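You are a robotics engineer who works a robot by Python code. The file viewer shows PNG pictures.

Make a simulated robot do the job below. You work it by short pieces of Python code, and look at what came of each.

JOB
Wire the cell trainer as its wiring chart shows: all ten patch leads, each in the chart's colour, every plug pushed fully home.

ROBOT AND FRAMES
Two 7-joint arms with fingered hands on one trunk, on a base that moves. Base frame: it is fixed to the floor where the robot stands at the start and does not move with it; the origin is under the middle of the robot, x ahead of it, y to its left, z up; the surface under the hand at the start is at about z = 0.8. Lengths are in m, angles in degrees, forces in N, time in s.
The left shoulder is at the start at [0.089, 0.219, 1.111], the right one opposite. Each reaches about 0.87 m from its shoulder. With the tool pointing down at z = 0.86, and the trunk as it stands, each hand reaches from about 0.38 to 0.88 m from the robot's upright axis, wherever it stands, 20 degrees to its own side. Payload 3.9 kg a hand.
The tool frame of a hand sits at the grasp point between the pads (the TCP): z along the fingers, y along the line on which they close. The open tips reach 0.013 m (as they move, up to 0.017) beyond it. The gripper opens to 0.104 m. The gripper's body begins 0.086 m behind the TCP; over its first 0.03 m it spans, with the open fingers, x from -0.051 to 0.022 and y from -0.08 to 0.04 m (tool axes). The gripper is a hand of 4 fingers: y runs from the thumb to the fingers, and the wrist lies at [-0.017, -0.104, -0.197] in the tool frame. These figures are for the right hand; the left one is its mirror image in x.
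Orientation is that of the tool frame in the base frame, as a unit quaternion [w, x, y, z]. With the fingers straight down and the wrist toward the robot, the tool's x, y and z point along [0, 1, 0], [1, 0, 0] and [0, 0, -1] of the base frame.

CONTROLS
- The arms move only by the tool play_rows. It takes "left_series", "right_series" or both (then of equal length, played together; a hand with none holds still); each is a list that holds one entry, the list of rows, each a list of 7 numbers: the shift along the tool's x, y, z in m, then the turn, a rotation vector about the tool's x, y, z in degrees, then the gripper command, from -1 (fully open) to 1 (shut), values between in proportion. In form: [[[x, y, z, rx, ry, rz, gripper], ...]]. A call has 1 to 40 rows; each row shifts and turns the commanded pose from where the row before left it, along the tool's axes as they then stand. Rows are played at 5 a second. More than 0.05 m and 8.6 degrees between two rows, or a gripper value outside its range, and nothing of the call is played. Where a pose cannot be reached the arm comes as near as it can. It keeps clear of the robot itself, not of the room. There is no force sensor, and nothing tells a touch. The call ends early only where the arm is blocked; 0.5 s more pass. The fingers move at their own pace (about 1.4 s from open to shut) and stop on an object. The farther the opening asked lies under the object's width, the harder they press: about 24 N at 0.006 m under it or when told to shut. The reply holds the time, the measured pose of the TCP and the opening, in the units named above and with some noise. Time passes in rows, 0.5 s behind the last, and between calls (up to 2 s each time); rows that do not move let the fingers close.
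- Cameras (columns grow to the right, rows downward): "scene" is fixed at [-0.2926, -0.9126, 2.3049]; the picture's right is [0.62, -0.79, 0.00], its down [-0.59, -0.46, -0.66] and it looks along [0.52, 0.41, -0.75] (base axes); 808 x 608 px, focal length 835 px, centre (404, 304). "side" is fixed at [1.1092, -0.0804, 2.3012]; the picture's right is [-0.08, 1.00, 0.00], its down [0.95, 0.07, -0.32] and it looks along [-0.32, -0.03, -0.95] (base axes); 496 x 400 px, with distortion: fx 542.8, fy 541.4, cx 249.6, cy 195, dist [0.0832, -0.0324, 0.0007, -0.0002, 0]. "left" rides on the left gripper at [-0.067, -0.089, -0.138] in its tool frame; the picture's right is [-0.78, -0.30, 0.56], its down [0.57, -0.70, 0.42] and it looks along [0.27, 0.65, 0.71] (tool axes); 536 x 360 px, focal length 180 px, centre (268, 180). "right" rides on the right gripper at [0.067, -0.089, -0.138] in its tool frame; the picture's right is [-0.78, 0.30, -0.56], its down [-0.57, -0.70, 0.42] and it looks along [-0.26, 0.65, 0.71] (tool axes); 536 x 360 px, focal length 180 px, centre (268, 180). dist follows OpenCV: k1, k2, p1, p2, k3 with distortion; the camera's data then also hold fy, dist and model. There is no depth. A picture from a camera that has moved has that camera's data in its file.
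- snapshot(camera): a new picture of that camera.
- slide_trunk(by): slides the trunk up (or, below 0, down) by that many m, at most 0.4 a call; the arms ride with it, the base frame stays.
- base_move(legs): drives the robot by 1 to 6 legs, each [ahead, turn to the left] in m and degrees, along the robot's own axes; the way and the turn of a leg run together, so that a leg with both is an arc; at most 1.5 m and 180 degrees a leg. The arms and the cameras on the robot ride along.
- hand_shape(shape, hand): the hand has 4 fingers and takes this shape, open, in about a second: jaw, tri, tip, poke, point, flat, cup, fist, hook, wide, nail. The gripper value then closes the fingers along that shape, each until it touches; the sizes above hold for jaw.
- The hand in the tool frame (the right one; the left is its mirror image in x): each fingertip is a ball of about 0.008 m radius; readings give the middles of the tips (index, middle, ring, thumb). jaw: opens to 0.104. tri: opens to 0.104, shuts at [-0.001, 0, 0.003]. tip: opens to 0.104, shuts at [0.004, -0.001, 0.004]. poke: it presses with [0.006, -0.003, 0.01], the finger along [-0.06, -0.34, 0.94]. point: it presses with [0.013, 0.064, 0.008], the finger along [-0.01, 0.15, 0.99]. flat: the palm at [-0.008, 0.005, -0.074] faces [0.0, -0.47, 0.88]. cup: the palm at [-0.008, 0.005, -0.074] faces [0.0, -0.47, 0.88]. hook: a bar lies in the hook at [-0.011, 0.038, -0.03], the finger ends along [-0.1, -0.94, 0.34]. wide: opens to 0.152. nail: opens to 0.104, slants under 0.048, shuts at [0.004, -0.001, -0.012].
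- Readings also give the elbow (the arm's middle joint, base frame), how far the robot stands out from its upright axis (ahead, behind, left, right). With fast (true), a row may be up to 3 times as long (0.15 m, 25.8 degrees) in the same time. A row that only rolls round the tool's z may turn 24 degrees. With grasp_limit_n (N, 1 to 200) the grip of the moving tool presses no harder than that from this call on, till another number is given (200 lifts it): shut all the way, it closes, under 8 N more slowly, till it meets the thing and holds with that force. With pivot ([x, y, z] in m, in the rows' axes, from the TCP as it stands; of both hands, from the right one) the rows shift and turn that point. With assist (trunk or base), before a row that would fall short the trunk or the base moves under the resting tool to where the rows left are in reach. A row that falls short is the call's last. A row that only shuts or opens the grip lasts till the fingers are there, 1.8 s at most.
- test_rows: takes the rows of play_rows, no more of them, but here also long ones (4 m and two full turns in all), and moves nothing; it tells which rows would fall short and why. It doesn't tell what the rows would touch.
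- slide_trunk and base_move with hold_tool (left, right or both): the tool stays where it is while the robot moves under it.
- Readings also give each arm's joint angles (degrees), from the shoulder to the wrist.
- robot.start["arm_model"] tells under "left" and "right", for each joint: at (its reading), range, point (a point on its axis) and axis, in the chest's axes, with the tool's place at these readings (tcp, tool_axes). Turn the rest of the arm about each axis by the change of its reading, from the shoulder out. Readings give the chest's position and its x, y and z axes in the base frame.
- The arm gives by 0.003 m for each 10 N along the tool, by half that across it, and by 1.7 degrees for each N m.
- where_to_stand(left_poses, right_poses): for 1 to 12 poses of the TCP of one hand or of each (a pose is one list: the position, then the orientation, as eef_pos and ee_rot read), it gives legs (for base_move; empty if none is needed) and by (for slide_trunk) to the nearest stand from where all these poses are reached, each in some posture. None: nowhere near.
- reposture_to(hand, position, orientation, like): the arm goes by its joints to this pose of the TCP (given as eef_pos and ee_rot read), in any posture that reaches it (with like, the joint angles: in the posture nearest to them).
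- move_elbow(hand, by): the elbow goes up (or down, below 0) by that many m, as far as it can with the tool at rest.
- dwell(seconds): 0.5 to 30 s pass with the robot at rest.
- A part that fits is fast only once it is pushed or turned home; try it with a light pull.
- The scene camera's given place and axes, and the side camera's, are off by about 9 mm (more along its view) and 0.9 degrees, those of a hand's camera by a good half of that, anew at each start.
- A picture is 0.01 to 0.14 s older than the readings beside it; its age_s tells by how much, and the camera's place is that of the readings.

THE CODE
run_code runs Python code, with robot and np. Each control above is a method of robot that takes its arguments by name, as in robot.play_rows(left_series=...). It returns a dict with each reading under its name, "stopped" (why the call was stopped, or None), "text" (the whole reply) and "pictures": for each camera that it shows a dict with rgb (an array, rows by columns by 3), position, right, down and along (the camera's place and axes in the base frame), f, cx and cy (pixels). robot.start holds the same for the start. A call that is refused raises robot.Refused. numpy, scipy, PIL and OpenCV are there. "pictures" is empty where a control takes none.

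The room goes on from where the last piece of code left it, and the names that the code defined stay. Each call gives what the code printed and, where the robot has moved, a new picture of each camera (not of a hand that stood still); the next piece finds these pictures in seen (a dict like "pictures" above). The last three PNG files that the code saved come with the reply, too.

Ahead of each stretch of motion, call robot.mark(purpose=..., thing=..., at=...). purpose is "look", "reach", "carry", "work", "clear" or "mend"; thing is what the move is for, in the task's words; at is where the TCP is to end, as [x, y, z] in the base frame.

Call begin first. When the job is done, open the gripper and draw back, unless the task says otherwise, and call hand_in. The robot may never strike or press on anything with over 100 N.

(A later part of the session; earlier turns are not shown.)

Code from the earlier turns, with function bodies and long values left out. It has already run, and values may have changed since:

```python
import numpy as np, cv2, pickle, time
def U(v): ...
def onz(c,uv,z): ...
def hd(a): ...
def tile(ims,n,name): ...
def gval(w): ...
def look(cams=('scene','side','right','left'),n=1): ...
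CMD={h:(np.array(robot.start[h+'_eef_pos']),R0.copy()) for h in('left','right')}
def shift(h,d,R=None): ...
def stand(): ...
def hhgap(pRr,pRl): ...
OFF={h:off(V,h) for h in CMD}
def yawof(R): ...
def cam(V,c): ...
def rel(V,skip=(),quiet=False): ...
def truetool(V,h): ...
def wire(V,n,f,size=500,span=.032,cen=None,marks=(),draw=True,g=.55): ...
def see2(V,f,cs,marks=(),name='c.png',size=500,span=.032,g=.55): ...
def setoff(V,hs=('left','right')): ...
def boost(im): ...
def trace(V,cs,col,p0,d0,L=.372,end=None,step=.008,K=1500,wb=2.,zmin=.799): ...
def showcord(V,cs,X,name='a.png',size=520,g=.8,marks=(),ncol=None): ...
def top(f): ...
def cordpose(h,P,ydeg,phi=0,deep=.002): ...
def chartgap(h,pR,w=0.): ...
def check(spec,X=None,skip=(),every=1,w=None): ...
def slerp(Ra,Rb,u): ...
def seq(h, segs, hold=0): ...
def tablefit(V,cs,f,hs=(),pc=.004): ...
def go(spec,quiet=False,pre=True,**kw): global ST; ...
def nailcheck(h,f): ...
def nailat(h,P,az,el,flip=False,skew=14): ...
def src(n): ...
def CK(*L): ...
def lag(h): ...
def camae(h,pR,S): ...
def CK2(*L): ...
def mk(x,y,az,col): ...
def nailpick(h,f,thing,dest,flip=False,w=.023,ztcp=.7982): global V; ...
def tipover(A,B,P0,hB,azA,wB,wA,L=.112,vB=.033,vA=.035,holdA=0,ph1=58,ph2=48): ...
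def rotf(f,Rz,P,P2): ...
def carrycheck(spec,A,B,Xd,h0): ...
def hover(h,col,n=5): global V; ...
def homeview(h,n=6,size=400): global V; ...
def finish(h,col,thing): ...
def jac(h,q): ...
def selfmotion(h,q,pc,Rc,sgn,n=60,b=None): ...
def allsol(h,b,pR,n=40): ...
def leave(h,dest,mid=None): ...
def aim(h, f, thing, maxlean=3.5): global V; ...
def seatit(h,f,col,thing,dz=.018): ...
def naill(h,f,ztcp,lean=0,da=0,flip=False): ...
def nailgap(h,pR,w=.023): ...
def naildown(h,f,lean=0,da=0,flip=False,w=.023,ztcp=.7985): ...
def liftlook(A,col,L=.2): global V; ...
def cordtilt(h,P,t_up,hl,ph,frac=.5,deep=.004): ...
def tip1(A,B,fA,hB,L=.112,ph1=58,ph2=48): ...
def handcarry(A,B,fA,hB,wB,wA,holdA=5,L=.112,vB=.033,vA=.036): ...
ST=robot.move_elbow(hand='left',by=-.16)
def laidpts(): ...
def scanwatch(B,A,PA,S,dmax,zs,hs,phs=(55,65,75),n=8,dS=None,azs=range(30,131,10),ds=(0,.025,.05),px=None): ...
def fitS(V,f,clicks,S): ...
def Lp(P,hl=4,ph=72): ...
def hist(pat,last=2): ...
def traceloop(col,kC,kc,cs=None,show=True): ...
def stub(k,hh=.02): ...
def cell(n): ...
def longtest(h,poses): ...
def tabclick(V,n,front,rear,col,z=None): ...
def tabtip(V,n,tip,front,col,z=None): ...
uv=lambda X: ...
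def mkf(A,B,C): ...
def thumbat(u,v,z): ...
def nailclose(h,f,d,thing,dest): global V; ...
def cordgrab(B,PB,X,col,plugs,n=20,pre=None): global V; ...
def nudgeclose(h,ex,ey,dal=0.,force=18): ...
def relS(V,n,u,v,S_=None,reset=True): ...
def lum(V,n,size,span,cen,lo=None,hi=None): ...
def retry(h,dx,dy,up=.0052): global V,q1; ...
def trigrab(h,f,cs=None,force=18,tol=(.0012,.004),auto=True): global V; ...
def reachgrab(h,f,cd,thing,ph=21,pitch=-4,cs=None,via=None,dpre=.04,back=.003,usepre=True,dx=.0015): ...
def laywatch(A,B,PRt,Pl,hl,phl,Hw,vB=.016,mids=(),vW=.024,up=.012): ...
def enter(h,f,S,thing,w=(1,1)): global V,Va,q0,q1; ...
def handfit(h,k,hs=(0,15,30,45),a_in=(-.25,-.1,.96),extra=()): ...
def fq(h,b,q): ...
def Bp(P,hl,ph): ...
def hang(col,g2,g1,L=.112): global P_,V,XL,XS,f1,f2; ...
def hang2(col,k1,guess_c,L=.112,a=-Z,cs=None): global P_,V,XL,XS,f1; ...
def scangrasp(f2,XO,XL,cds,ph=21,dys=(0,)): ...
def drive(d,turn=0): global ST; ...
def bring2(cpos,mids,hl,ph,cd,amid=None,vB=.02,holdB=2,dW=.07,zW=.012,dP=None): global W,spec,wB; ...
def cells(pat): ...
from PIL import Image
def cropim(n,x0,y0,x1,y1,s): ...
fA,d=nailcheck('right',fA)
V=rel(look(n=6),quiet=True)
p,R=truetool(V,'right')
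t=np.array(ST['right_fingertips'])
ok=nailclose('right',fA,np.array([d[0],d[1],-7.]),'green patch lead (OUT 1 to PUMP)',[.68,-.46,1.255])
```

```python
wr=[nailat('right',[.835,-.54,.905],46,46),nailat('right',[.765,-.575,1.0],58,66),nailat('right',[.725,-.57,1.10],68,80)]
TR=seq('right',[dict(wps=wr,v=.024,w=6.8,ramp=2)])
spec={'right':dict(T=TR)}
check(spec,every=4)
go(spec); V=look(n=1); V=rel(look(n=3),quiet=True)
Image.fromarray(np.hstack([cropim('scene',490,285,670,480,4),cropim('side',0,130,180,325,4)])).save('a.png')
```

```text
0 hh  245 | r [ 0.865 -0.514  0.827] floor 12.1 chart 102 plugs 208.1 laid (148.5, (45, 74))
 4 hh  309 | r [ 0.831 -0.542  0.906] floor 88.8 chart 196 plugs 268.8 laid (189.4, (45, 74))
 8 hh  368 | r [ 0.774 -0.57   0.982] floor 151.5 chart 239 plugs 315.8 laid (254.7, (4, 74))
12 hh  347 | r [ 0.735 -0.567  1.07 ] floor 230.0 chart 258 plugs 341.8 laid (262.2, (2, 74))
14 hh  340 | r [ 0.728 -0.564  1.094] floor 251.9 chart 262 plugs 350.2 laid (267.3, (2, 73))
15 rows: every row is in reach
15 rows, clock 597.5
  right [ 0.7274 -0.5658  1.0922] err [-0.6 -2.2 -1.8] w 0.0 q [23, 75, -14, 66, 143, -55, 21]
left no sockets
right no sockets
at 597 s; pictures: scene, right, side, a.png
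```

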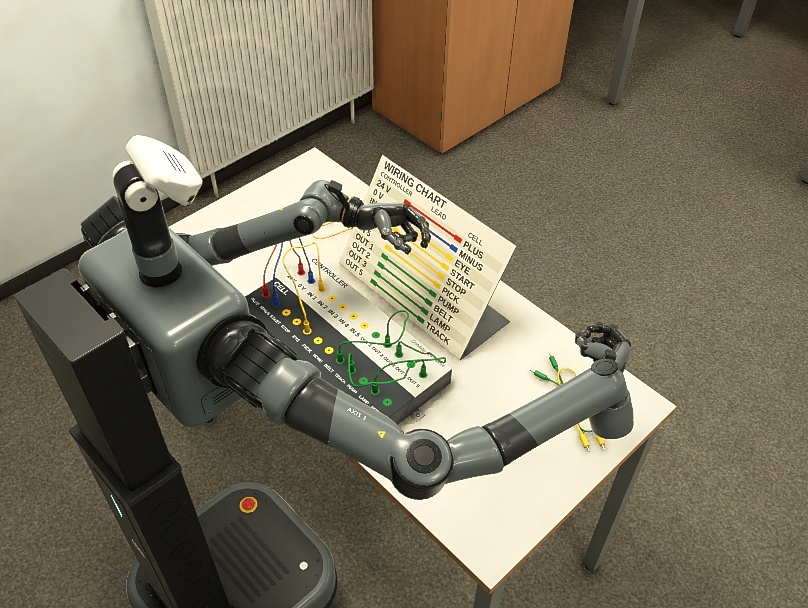

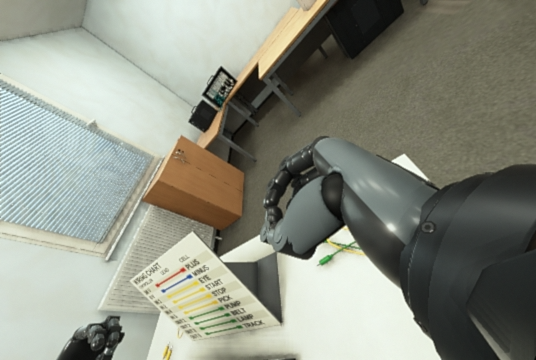

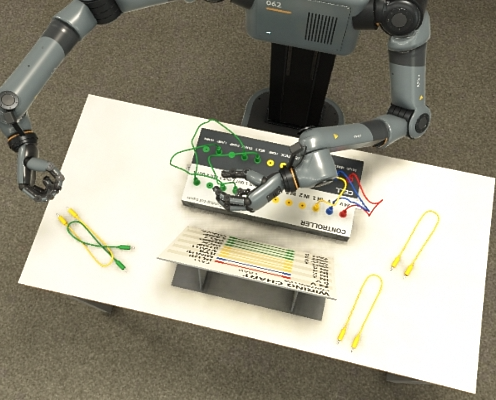

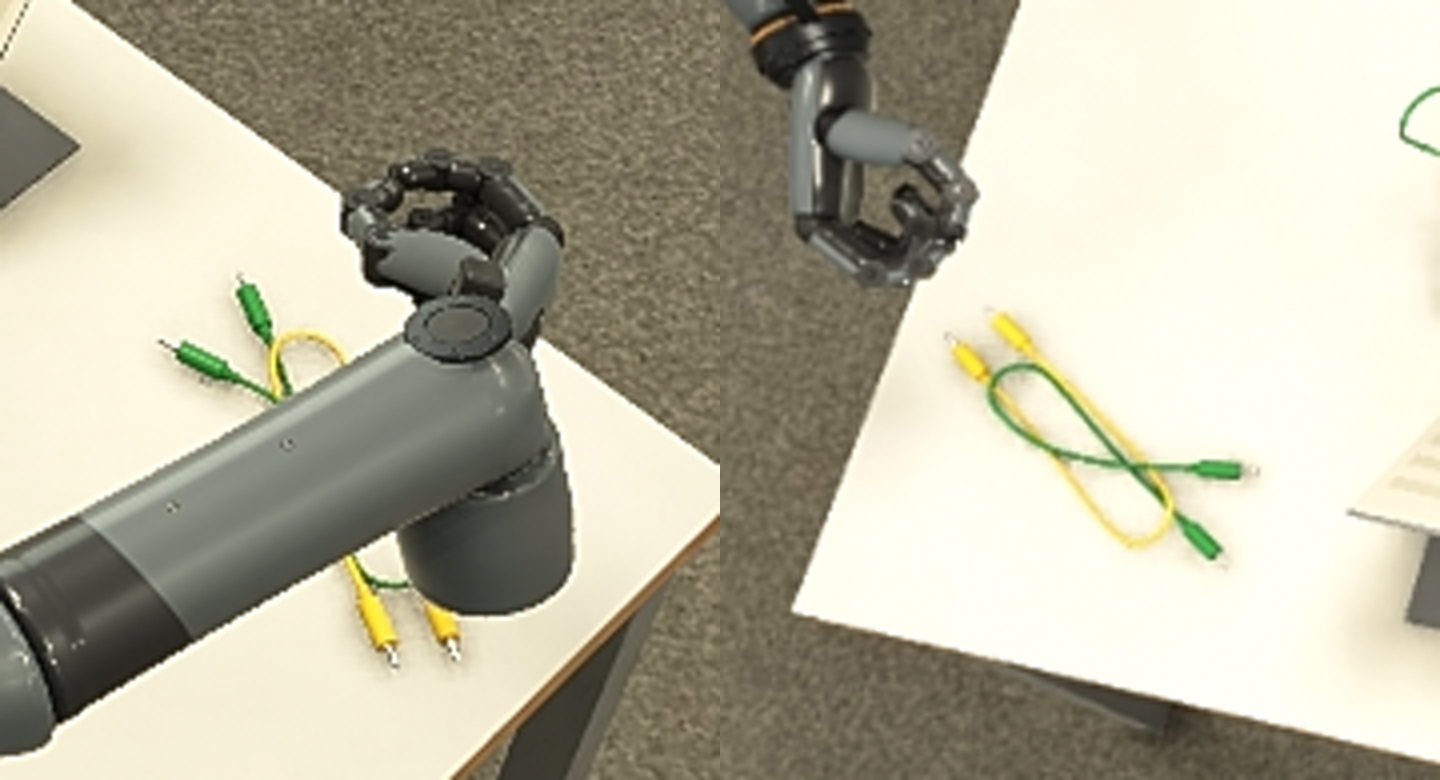

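```python
V=rel(look(n=16),quiet=True)
def cropf(n,x0,y0,x1,y1,s,g=1.):
    im=np.asarray(V[n]['rgbf'],np.float32)[y0:y1,x0:x1]; im=255*(np.clip(im,0,255)/255)**g
    return np.clip(cv2.resize(im,None,fx=s,fy=s,interpolation=cv2.INTER_CUBIC),0,255).astype(np.uint8)
Image.fromarray(cropf('side',45,195,145,285,12,1.8)).save('a.png')
Image.fromarray(np.hstack([cropf('scene',520,345,620,460,7,1.5),cropf('right',290,190,390,305,7,1.2)])).save('b.png')
```

```text
left no sockets
right no sockets
at 597 s; pictures: a.png, b.png
```

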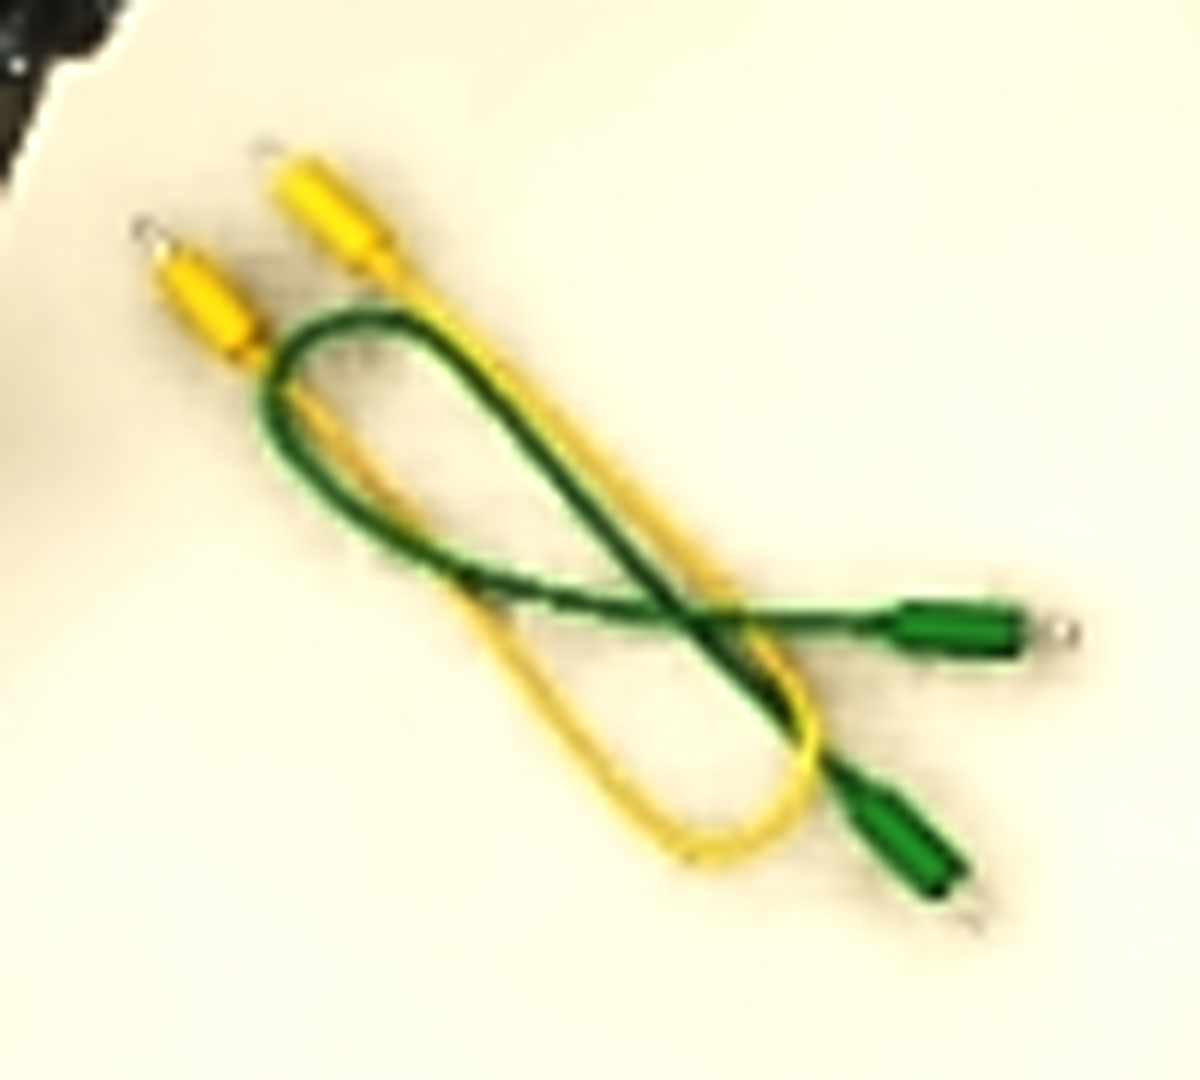

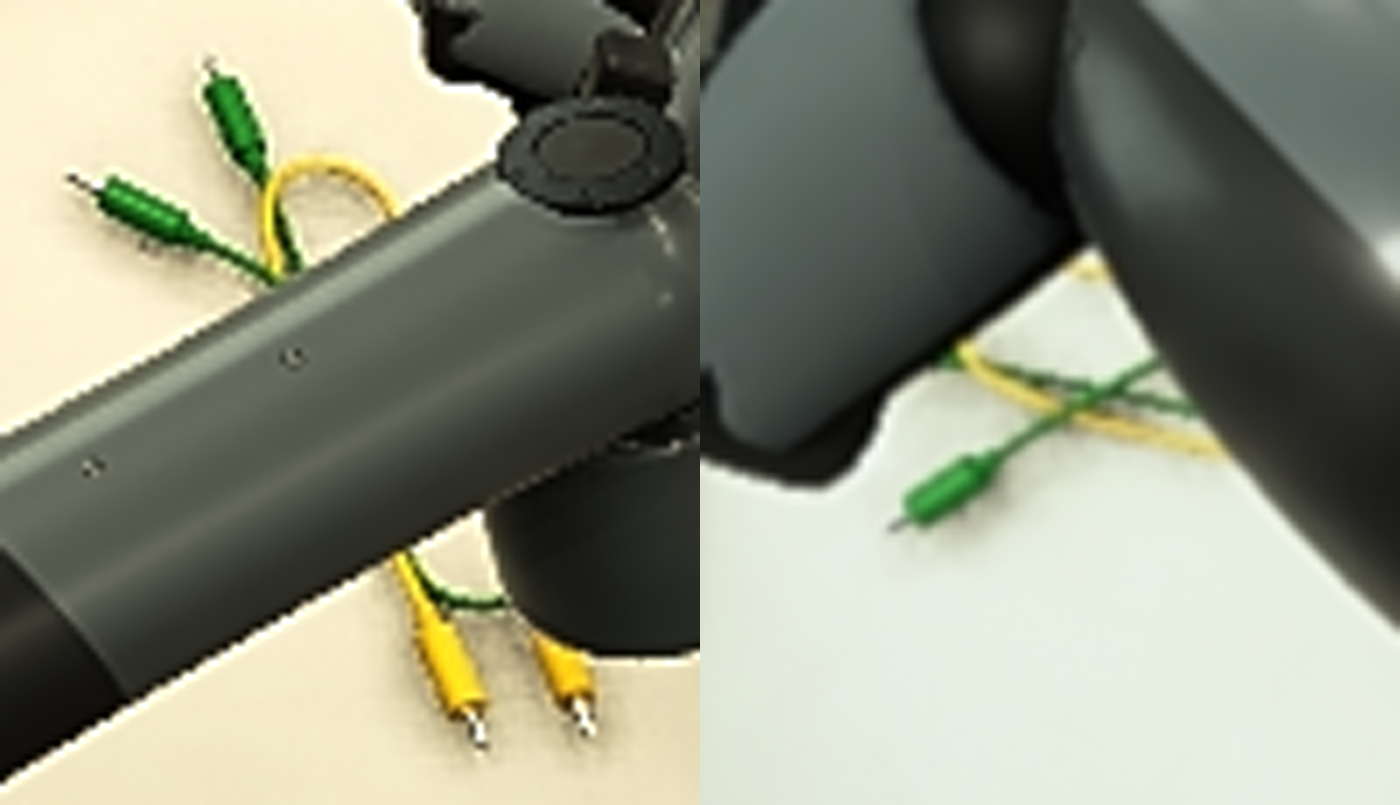

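```python
def tplug(rear,front,col,n='side'):
    c=cam(V,n); a=onz(c,np.array([rear],float),.8042)[0]; b=onz(c,np.array([front],float),.8042)[0]; d=U(b-a)
    return dict(c=(a+b)/2,a=d,az=float(np.degrees(np.arctan2(d[1],d[0]))),col=col)
sp=lambda u,v:(45+(u+.5)/12-.5,195+(v+.5)/12-.5)
G2b=tplug(sp(900,627),sp(1022,631),'g'); G2a=tplug(sp(868,800),sp(950,885),'g'); Y2a=tplug(sp(375,250),sp(288,172),'y'); Y2b=tplug(sp(245,340),sp(168,265),'y')
for f_ in(G2b,G2a,Y2a,Y2b): print(f_['c'],round(f_['az']))
G2b=tablefit(V,['side','scene'],G2b); print(G2b['c'],G2b['az'])
for ln,da in((0,0),(10,4),(15,6),(23,10)):
    PN=naill('right',G2b,.7975,ln,da); print(ln,da,round(yawof(PN[1])),fq('right',stand(),PN),chartgap('right',PN,.023),chartgap('right',(PN[0]+[0,0,.075],PN[1]),.06))
```

```text
[ 0.7894 -0.4726  0.8042] 92
[ 0.8402 -0.4767  0.8042] 50
[ 0.6992 -0.6368  0.8042] -126
[ 0.7237 -0.6618  0.8042] -128
[ 0.7896 -0.473   0.8047] 92.34235979578705
0 0 -12  65 88.7 114.8
10 4 -7  59 116.6 139.3
15 6 -5  54 130.2 138.5
23 10 -1  35 136.3 133.8
at 597 s; pictures: none, as the robot has not moved
```

```python
PN=naill('right',G2b,.7975,0,0); Wn=(PN[0]+[0,0,.06],PN[1])
spec={'right':dict(wps=[(np.array([.765,-.50,.96]),slerp(CMD['right'][1],Wn[1],.7)),Wn],v=.03,w=8,g=gval(.034),gr=(0,1e-3))}
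check(spec,every=4)
robot.mark(purpose='mend',thing='green patch lead (OUT 1 to PUMP), first plug',at=[float(x) for x in PN[0]])
go(spec)
V=rel(look(n=4),quiet=True); setoff(V)
fA=tablefit(V,['right'],G2b,hs=['right']); print(fA['c'],fA['az'],fA['rms']); see2(V,fA,['right','side'],span=.05,g=.8,size=350)
```

```text
0 hh  338 | r [ 0.729 -0.561  1.091] floor 250.3 chart 258 plugs 339.1 laid (256.5, (1, 73))
 4 hh  316 | r [ 0.746 -0.526  1.031] floor 211.9 chart 208 plugs 284.1 laid (210.8, (2, 74))
 8 hh  230 | r [ 0.769 -0.496  0.945] floor 131.0 chart 168 plugs 233.1 laid (180.1, (46, 73))
12 hh  203 | r [ 0.79  -0.478  0.857] floor 48.0 chart 109 plugs 168.9 laid (115.2, (46, 74))
13 rows: every row is in reach
13 rows, clock 600.5
  right [ 0.7901 -0.4782  0.8596] err [-0.  -0.5  2.1] w 0.0328 q [43, 61, -59, 79, 49, -41, 44]
left no sockets
right no sockets
[ 0.789  -0.4743  0.8045] 93.06483631420528 0.07180298448868752
at 601 s; pictures: scene, right, side, c.png
```

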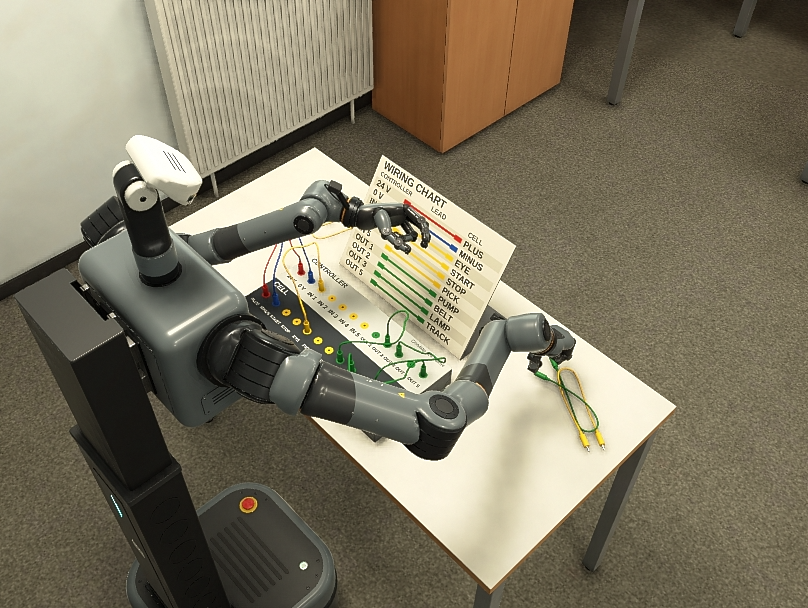

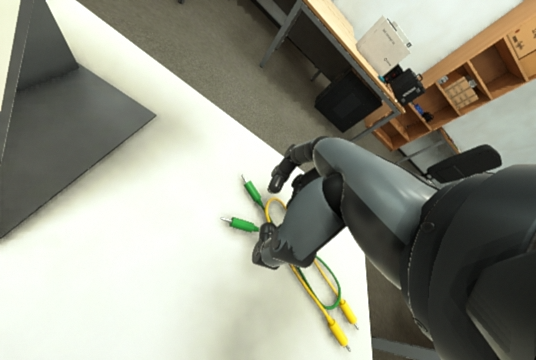

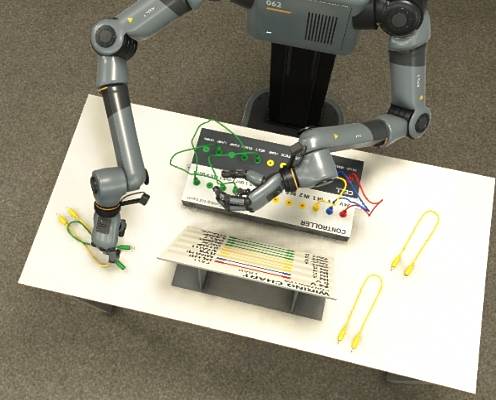

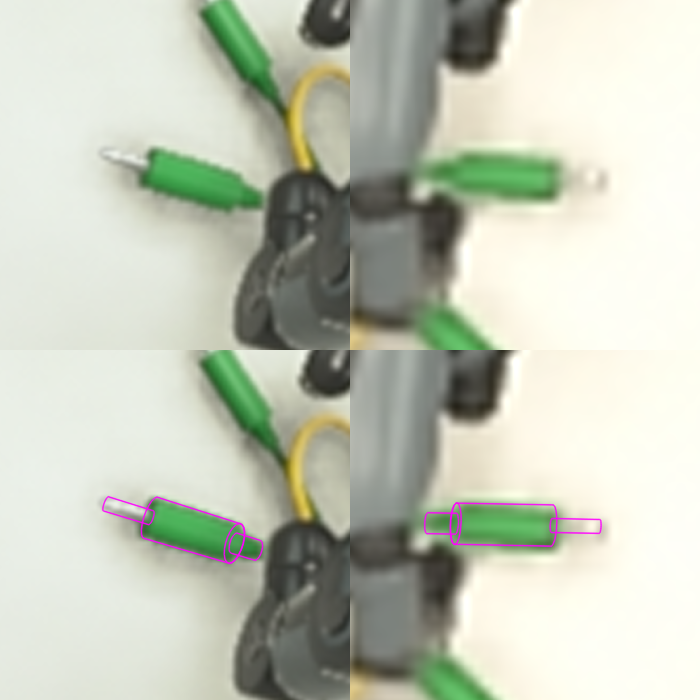

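```python
fB=dict(fA,c=np.r_[fA['c'][:2]+[-.001,0],.8042])
fA,d=naildown('right',fB,0,0,w=.022,ztcp=.7968)
p,R=truetool(V:=rel(look(n=2),quiet=True),'right'); t=np.array(ST['right_fingertips']); print('tips world',(p+t@R.T).round(4)[[0,3]])
tile([boost(wire(V,n,fA,500,.035,cen=fA['c']+[0,0,.005],g=.6,draw=dd)) for n,dd in(('right',False),('right',True),('scene',False))],3,'a.png')
```

```text
chart 91.3
right no sockets
plug - tips: along, across, z [ 0.9  0.4 -1.7] tcp z 0.7963
lag [ 0.1 -1.  -0.6] [[9.2, 17.1, -12.0], [1.1, -19.5, -13.2]]
left no sockets
right no sockets
tips world [[ 0.8076 -0.4741  0.8083]
 [ 0.7701 -0.4753  0.8094]]
at 603 s; pictures: scene, right, side, a.png
```

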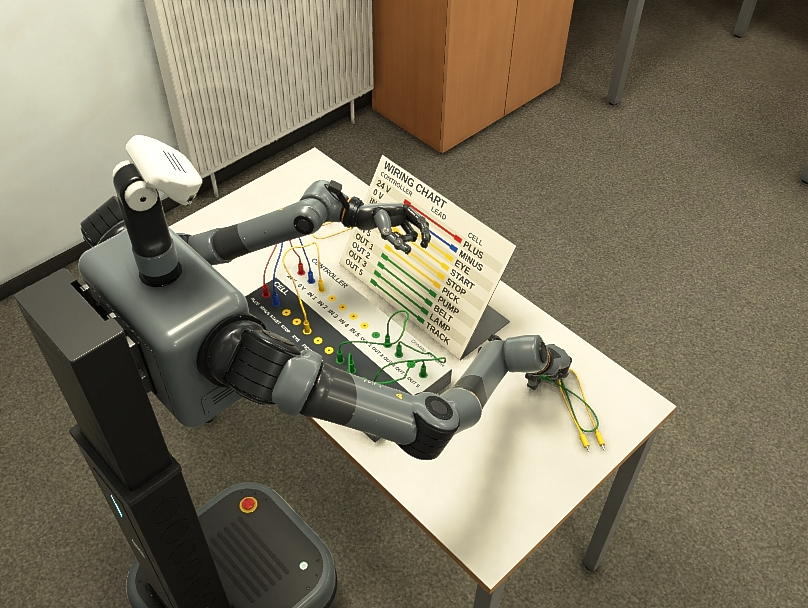

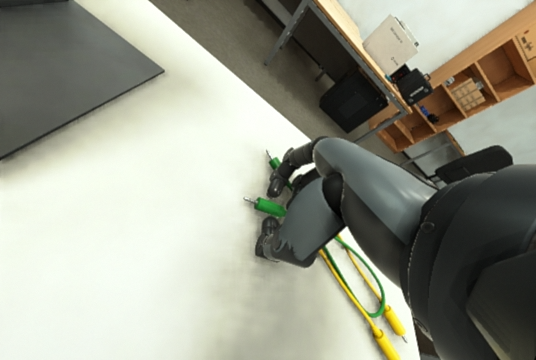

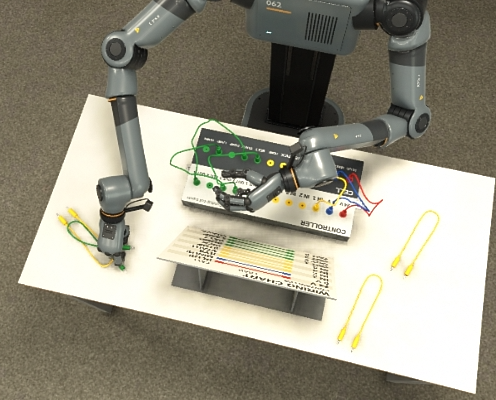

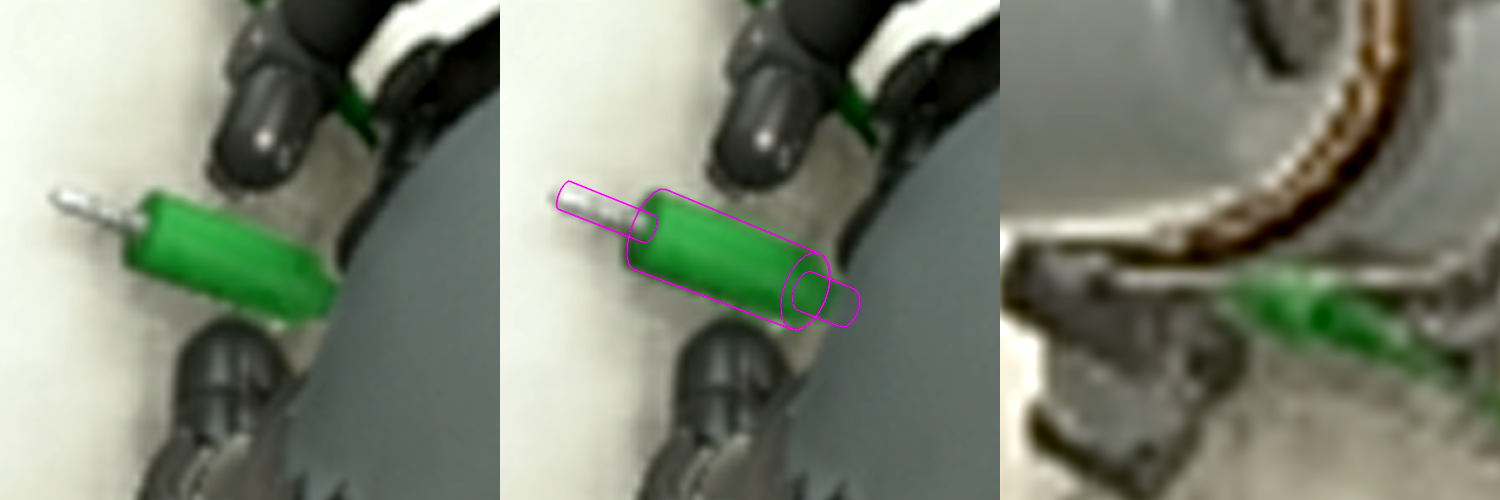

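```python
ok=nailclose('right',fA,d,'green patch lead (OUT 1 to PUMP)',[.69,-.47,1.26]); print(ok)
wr=[nailat('right',[.785,-.50,.905],90,30),nailat('right',[.755,-.525,1.04],86,60),nailat('right',[.72,-.505,1.19],84,84),nailat('right',[.69,-.47,1.26],84,92)+(.02,)]
Wl=cordpose('left',np.array([.70,-.39,1.13]),-19,82)
TR=seq('right',[dict(wps=wr,v=.028,w=6.8,ramp=2)]); TL=seq('left',[dict(wps=[Wl],v=.03,ramp=3)],hold=max(len(TR)-9,0))
spec={'right':dict(T=TR),'left':dict(T=TL)}
check(spec,every=4)
```

```text
closed 0.008 [[7.8, 9.5, -12.1], [0.5, -14.2, -14.5]]
left no sockets
right no sockets
span mm 24.9
True
 0 hh  228 | r [ 0.789 -0.481  0.823] floor 13.3 chart 104 plugs 155.1 laid (110.6, (46, 75)) | l [ 0.686 -0.19   1.121] floor 232.2 chart 147 plugs 195.6 laid (105.0, (45, 219))
 4 hh  269 | r [ 0.786 -0.498  0.888] floor 73.2 chart 165 plugs 247.1 laid (186.2, (46, 74)) | l [ 0.686 -0.19   1.121] floor 232.2 chart 147 plugs 195.6 laid (105.0, (45, 219))
 8 hh  326 | r [ 0.765 -0.518  0.995] floor 173.8 chart 190 plugs 283.3 laid (222.2, (2, 74)) | l [ 0.686 -0.19   1.121] floor 232.2 chart 147 plugs 195.6 laid (105.0, (45, 219))
12 hh  288 | r [ 0.739 -0.513  1.111] floor 274.6 chart 214 plugs 330.3 laid (249.7, (0, 73)) | l [ 0.686 -0.195  1.122] floor 232.1 chart 146 plugs 196.1 laid (106.5, (45, 219))
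16 hh  172 | r [ 0.713 -0.49   1.208] floor 361.1 chart 247 plugs 374.8 laid (285.3, (18, 73)) | l [ 0.694 -0.306  1.127] floor 229.8 chart 127 plugs 209.1 laid (136.6, (43, 267))
20 hh  105 | r [ 0.691 -0.462  1.256] floor 389.6 chart 267 plugs 386.8 laid (294.2, (31, 73)) | l [ 0.701 -0.388  1.131] floor 228.1 chart 114 plugs 194.0 laid (116.0, (45, 267))
21 rows: every row is in reach
at 605 s; pictures: scene, right, side, a.png
```

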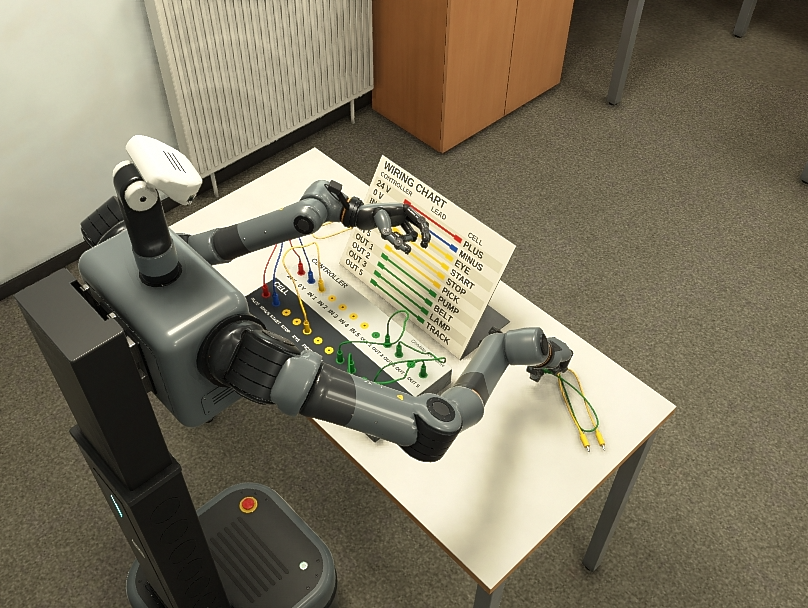

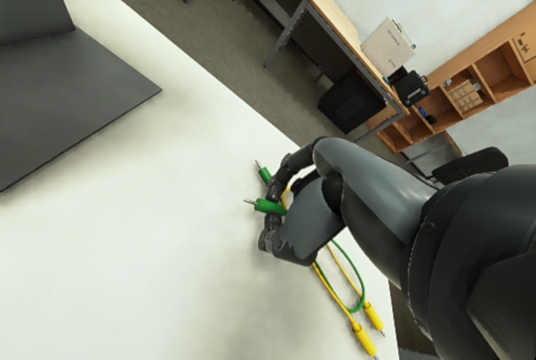

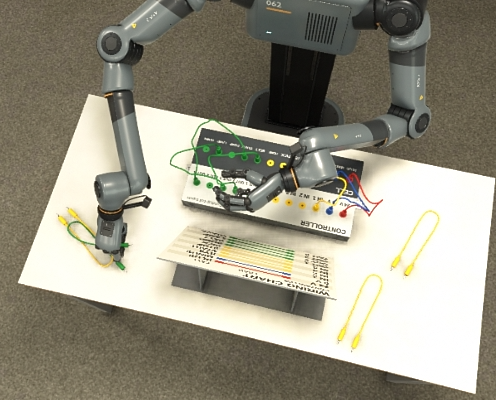

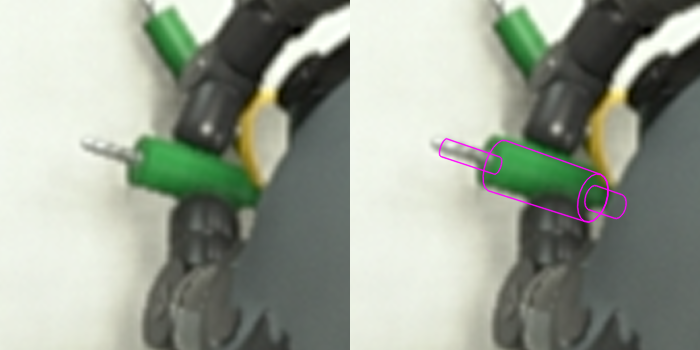

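```python
go(spec); V=look(n=1); V=look(n=1)
fA,X=liftlook('right','g',.36)
```

```text
21 rows, clock 610.1
  right [ 0.69   -0.4632  1.2552] err [-1.2 -1.3 -0.4] w 0.0067 q [19, 75, 7, 84, 143, -65, 42]
  left [ 0.7012 -0.3875  1.1338] err [0.7 0.7 2.5] w 0.0261 q [47, 3, -47, 85, 30, -25, 94]
left no sockets
left no sockets
c [ 0.6896 -0.4721  1.2606] lean(deg x,y) [-3.2 -0.5] sd [0.24 0.45 0.14] rms 0.20
   in hand c [ 5.2 -0.4 -7.6] a [ 0.956 -0.293  0.017] tips along [ -0.5 -16.3  -0.8] dist [11.2 48.3 15.6]
[[0.691, -0.472, 1.239], [0.693, -0.473, 1.215], [0.693, -0.475, 1.191], [0.694, -0.479, 1.168], [0.696, -0.481, 1.144], [0.699, -0.484, 1.12], [0.702, -0.49, 1.097], [0.711, -0.493, 1.076], [0.733, -0.49, 1.076], [0.736, -0.483, 1.097], [0.724, -0.478, 1.117], [0.714, -0.474, 1.139], [0.698, -0.478, 1.157], [0.693, -0.477, 1.179], [0.693, -0.474, 1.203], [0.691, -0.473, 1.227]]
at 612 s; pictures: scene, right, left, side, a.png
```

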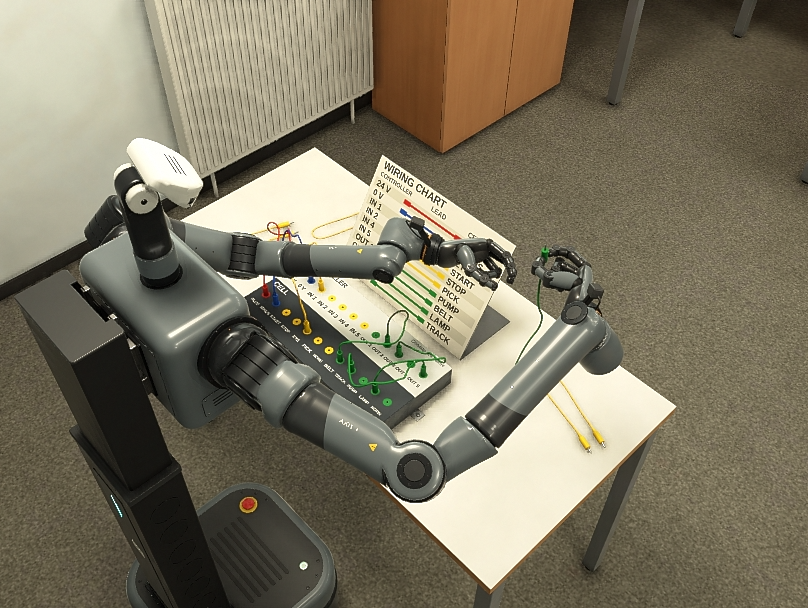

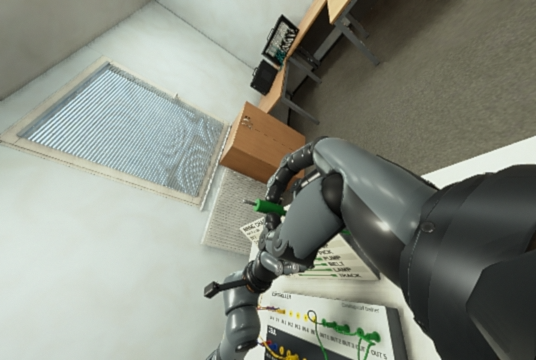

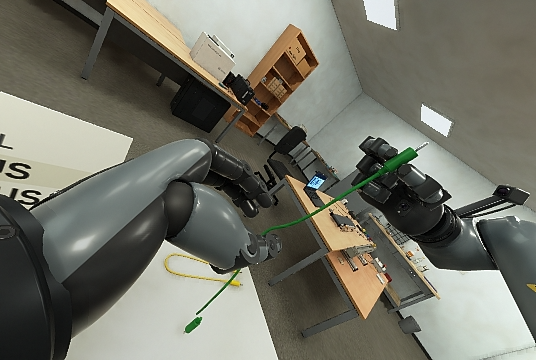

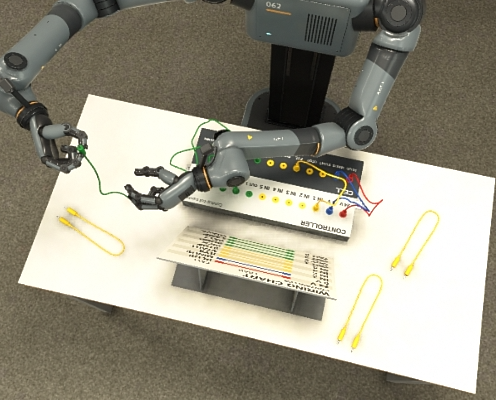

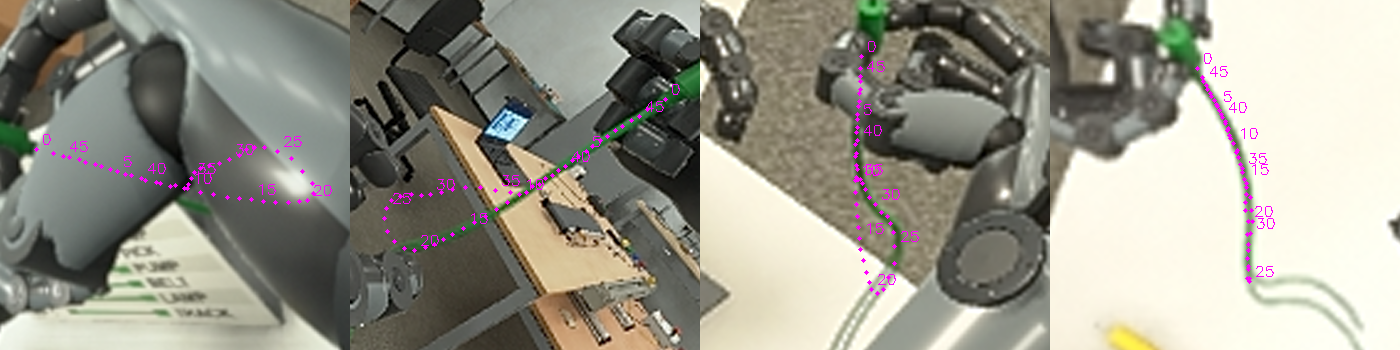

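```python
print(V['left'].get('dt'),V['right'].get('dt'),OFF)
X=trace(V,['left','scene','side'],'g',top(fA),-fA['a'],L=.2,plugs=[fA],K=900); print(X[::2].round(3).tolist()); showcord(V,['left','scene','side'],X,size=450,ncol=3)
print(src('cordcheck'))
```

```text
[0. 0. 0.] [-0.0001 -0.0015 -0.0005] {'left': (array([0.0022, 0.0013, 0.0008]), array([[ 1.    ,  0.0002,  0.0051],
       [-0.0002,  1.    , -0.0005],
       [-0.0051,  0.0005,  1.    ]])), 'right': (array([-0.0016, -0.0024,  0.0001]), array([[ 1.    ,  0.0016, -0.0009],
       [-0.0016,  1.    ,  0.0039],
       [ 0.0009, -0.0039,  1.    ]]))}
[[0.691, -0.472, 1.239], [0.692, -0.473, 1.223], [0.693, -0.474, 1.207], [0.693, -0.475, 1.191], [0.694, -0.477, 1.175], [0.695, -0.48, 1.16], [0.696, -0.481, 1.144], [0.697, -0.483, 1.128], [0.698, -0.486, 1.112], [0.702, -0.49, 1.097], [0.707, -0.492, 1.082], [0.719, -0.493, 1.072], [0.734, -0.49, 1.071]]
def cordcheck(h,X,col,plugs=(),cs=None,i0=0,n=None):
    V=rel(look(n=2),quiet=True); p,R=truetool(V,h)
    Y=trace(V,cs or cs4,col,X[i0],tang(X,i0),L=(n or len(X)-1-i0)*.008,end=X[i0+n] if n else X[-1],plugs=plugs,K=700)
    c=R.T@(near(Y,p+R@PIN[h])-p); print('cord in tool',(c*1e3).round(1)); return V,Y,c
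at 612 s; pictures: a.png
```

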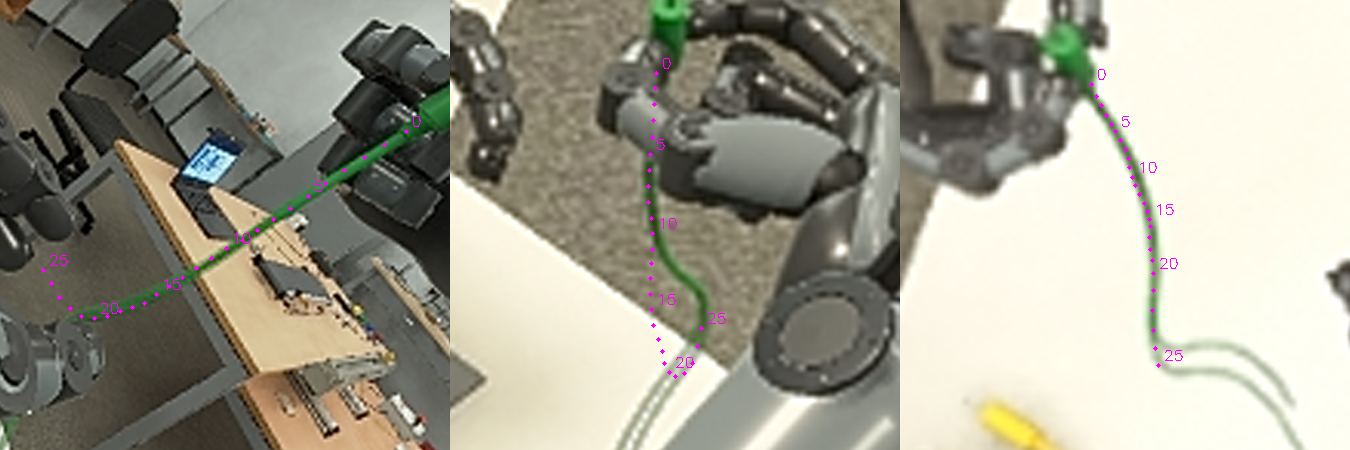

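```python
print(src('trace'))
Xs=[]
for cs in(['scene','side'],['left','scene']):
    X_=trace(V,cs,'g',top(fA),-fA['a'],L=.2,plugs=[fA],K=900); print(X_[::2].round(3).tolist()); Xs.append(X_)
showcord(V,['left','scene','side'],np.r_[Xs[0],Xs[1]],size=450,ncol=3)
```

```text
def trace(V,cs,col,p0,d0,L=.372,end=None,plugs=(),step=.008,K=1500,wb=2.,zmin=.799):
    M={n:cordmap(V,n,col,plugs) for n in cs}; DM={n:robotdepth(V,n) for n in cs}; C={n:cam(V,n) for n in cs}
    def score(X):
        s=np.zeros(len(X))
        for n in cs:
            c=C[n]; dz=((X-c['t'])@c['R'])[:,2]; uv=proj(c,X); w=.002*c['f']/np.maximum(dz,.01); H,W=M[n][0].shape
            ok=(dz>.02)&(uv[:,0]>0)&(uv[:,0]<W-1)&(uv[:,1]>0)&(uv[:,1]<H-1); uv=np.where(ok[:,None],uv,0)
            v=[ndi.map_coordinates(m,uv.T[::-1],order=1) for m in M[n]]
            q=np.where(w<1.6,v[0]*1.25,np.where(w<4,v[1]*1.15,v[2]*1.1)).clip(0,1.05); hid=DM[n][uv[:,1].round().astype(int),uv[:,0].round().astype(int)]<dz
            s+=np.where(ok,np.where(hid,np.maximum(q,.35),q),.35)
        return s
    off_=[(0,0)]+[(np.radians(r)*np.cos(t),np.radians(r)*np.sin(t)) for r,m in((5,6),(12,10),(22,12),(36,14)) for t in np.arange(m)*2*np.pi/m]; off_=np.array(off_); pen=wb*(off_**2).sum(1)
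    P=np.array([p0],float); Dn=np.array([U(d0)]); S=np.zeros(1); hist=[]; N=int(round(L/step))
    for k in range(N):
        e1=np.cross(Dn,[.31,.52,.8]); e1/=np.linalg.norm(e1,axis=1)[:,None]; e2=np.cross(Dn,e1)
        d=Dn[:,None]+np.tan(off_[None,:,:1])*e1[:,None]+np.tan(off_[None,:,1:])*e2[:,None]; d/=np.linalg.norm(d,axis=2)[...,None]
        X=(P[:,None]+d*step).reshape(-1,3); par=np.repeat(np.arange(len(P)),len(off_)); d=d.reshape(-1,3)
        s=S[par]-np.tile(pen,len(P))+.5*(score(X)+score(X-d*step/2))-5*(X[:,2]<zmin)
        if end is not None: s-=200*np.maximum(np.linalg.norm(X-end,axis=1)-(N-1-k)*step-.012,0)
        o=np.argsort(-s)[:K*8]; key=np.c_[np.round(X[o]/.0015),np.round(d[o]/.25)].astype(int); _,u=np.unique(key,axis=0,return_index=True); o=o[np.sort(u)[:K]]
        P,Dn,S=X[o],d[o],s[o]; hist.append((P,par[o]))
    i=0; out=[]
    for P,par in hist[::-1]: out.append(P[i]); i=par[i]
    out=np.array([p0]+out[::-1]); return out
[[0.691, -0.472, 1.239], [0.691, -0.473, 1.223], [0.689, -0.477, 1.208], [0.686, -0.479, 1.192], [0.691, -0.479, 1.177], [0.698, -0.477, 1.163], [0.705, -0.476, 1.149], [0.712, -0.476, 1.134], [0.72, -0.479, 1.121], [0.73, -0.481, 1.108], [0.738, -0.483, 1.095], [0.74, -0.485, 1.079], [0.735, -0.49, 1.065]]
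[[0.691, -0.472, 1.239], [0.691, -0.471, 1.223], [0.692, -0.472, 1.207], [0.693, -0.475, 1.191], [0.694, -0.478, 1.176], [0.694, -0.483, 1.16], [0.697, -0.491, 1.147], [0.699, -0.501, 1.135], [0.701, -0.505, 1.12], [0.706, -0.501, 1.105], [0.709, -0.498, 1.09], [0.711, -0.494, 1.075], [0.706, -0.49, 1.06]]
at 612 s; pictures: a.png
```

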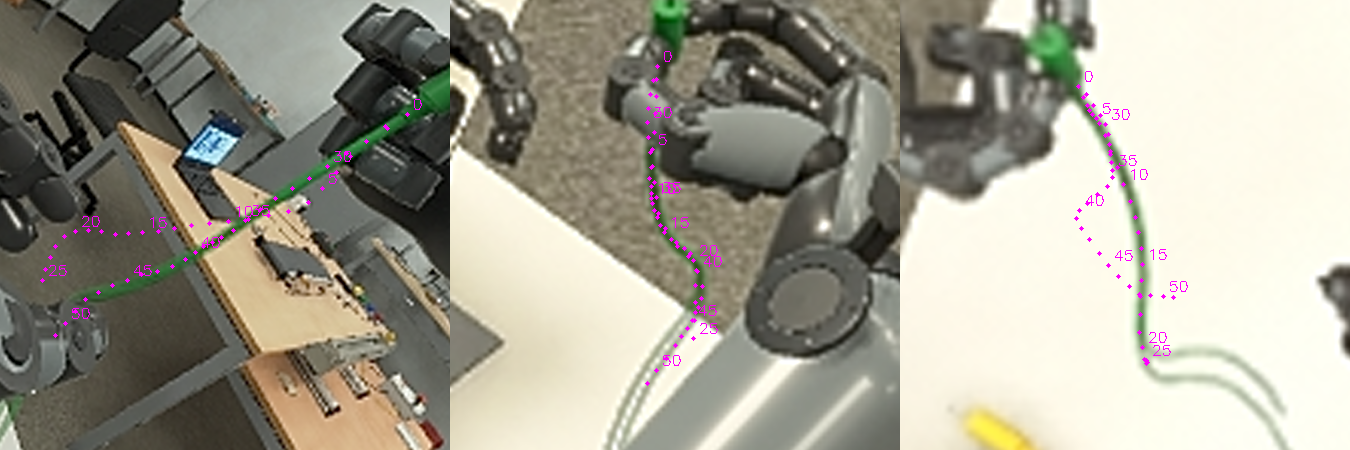

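```python
V=look(n=2); fA,X=liftlook('right','g',.36); print(ST['clock'],V['left']['st']['clock'])
```

```text
left no sockets
left no sockets
c [ 0.6896 -0.4723  1.2605] lean(deg x,y) [-4.4  0.7] sd [0.25 0.43 0.14] rms 0.20
   in hand c [ 5.2 -0.2 -7.7] a [ 0.948 -0.316  0.034] tips along [ -0.7 -16.9  -0.5] dist [11.  48.  15.8]
[[0.691, -0.473, 1.239], [0.694, -0.474, 1.215], [0.696, -0.474, 1.191], [0.7, -0.473, 1.168], [0.706, -0.475, 1.144], [0.713, -0.477, 1.122], [0.723, -0.482, 1.1], [0.732, -0.485, 1.079], [0.736, -0.485, 1.055], [0.73, -0.481, 1.032], [0.722, -0.476, 1.01], [0.718, -0.472, 0.987], [0.715, -0.471, 0.963], [0.713, -0.471, 0.939], [0.714, -0.471, 0.915], [0.715, -0.471, 0.891]]
610.1 610.1
at 615 s; pictures: a.png
```

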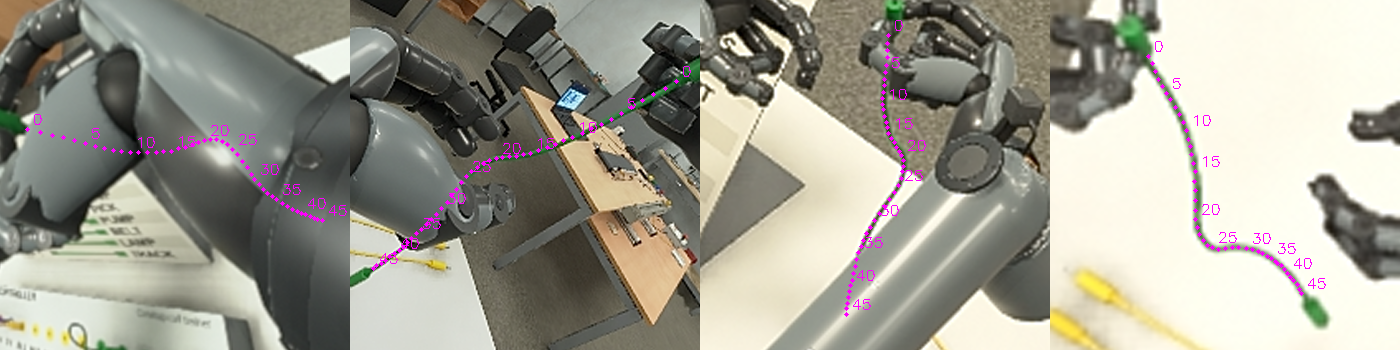

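```python
i=14; t_=U(X[i-2]-X[i+2]); PB=cordtilt('left',X[i],t_,-19,86,.55); print(X[i],(PB[1].T@t_).round(2),hhgap(CMD['right'],PB),fq('left',stand(),PB))
robot.mark(purpose='reach',thing='green lead: its cord',at=[float(x) for x in PB[0]])
pre=(PB[0]-PB[1][:,2]*.03,PB[1])
cordgrab('left',PB,X,'g',[fA],n=19,pre=pre); print(ST['left_joint angles'])
```

```text
[ 0.7104 -0.4766  1.1292] [-0.98 -0.16 -0.11] (0.058, (13, 0))  11
left no sockets
cord in tool [ 1.7 -3.5  0.2]
closed [[-7.5, 2.7, 4.2], [10.6, 5.3, 5.1], [-0.8, -9.6, 4.9]]
[59.2, -11.9, -48.6, 53.4, 32.2, -0.9, 85.6]
at 619 s; pictures: scene, left, side, a.png
```

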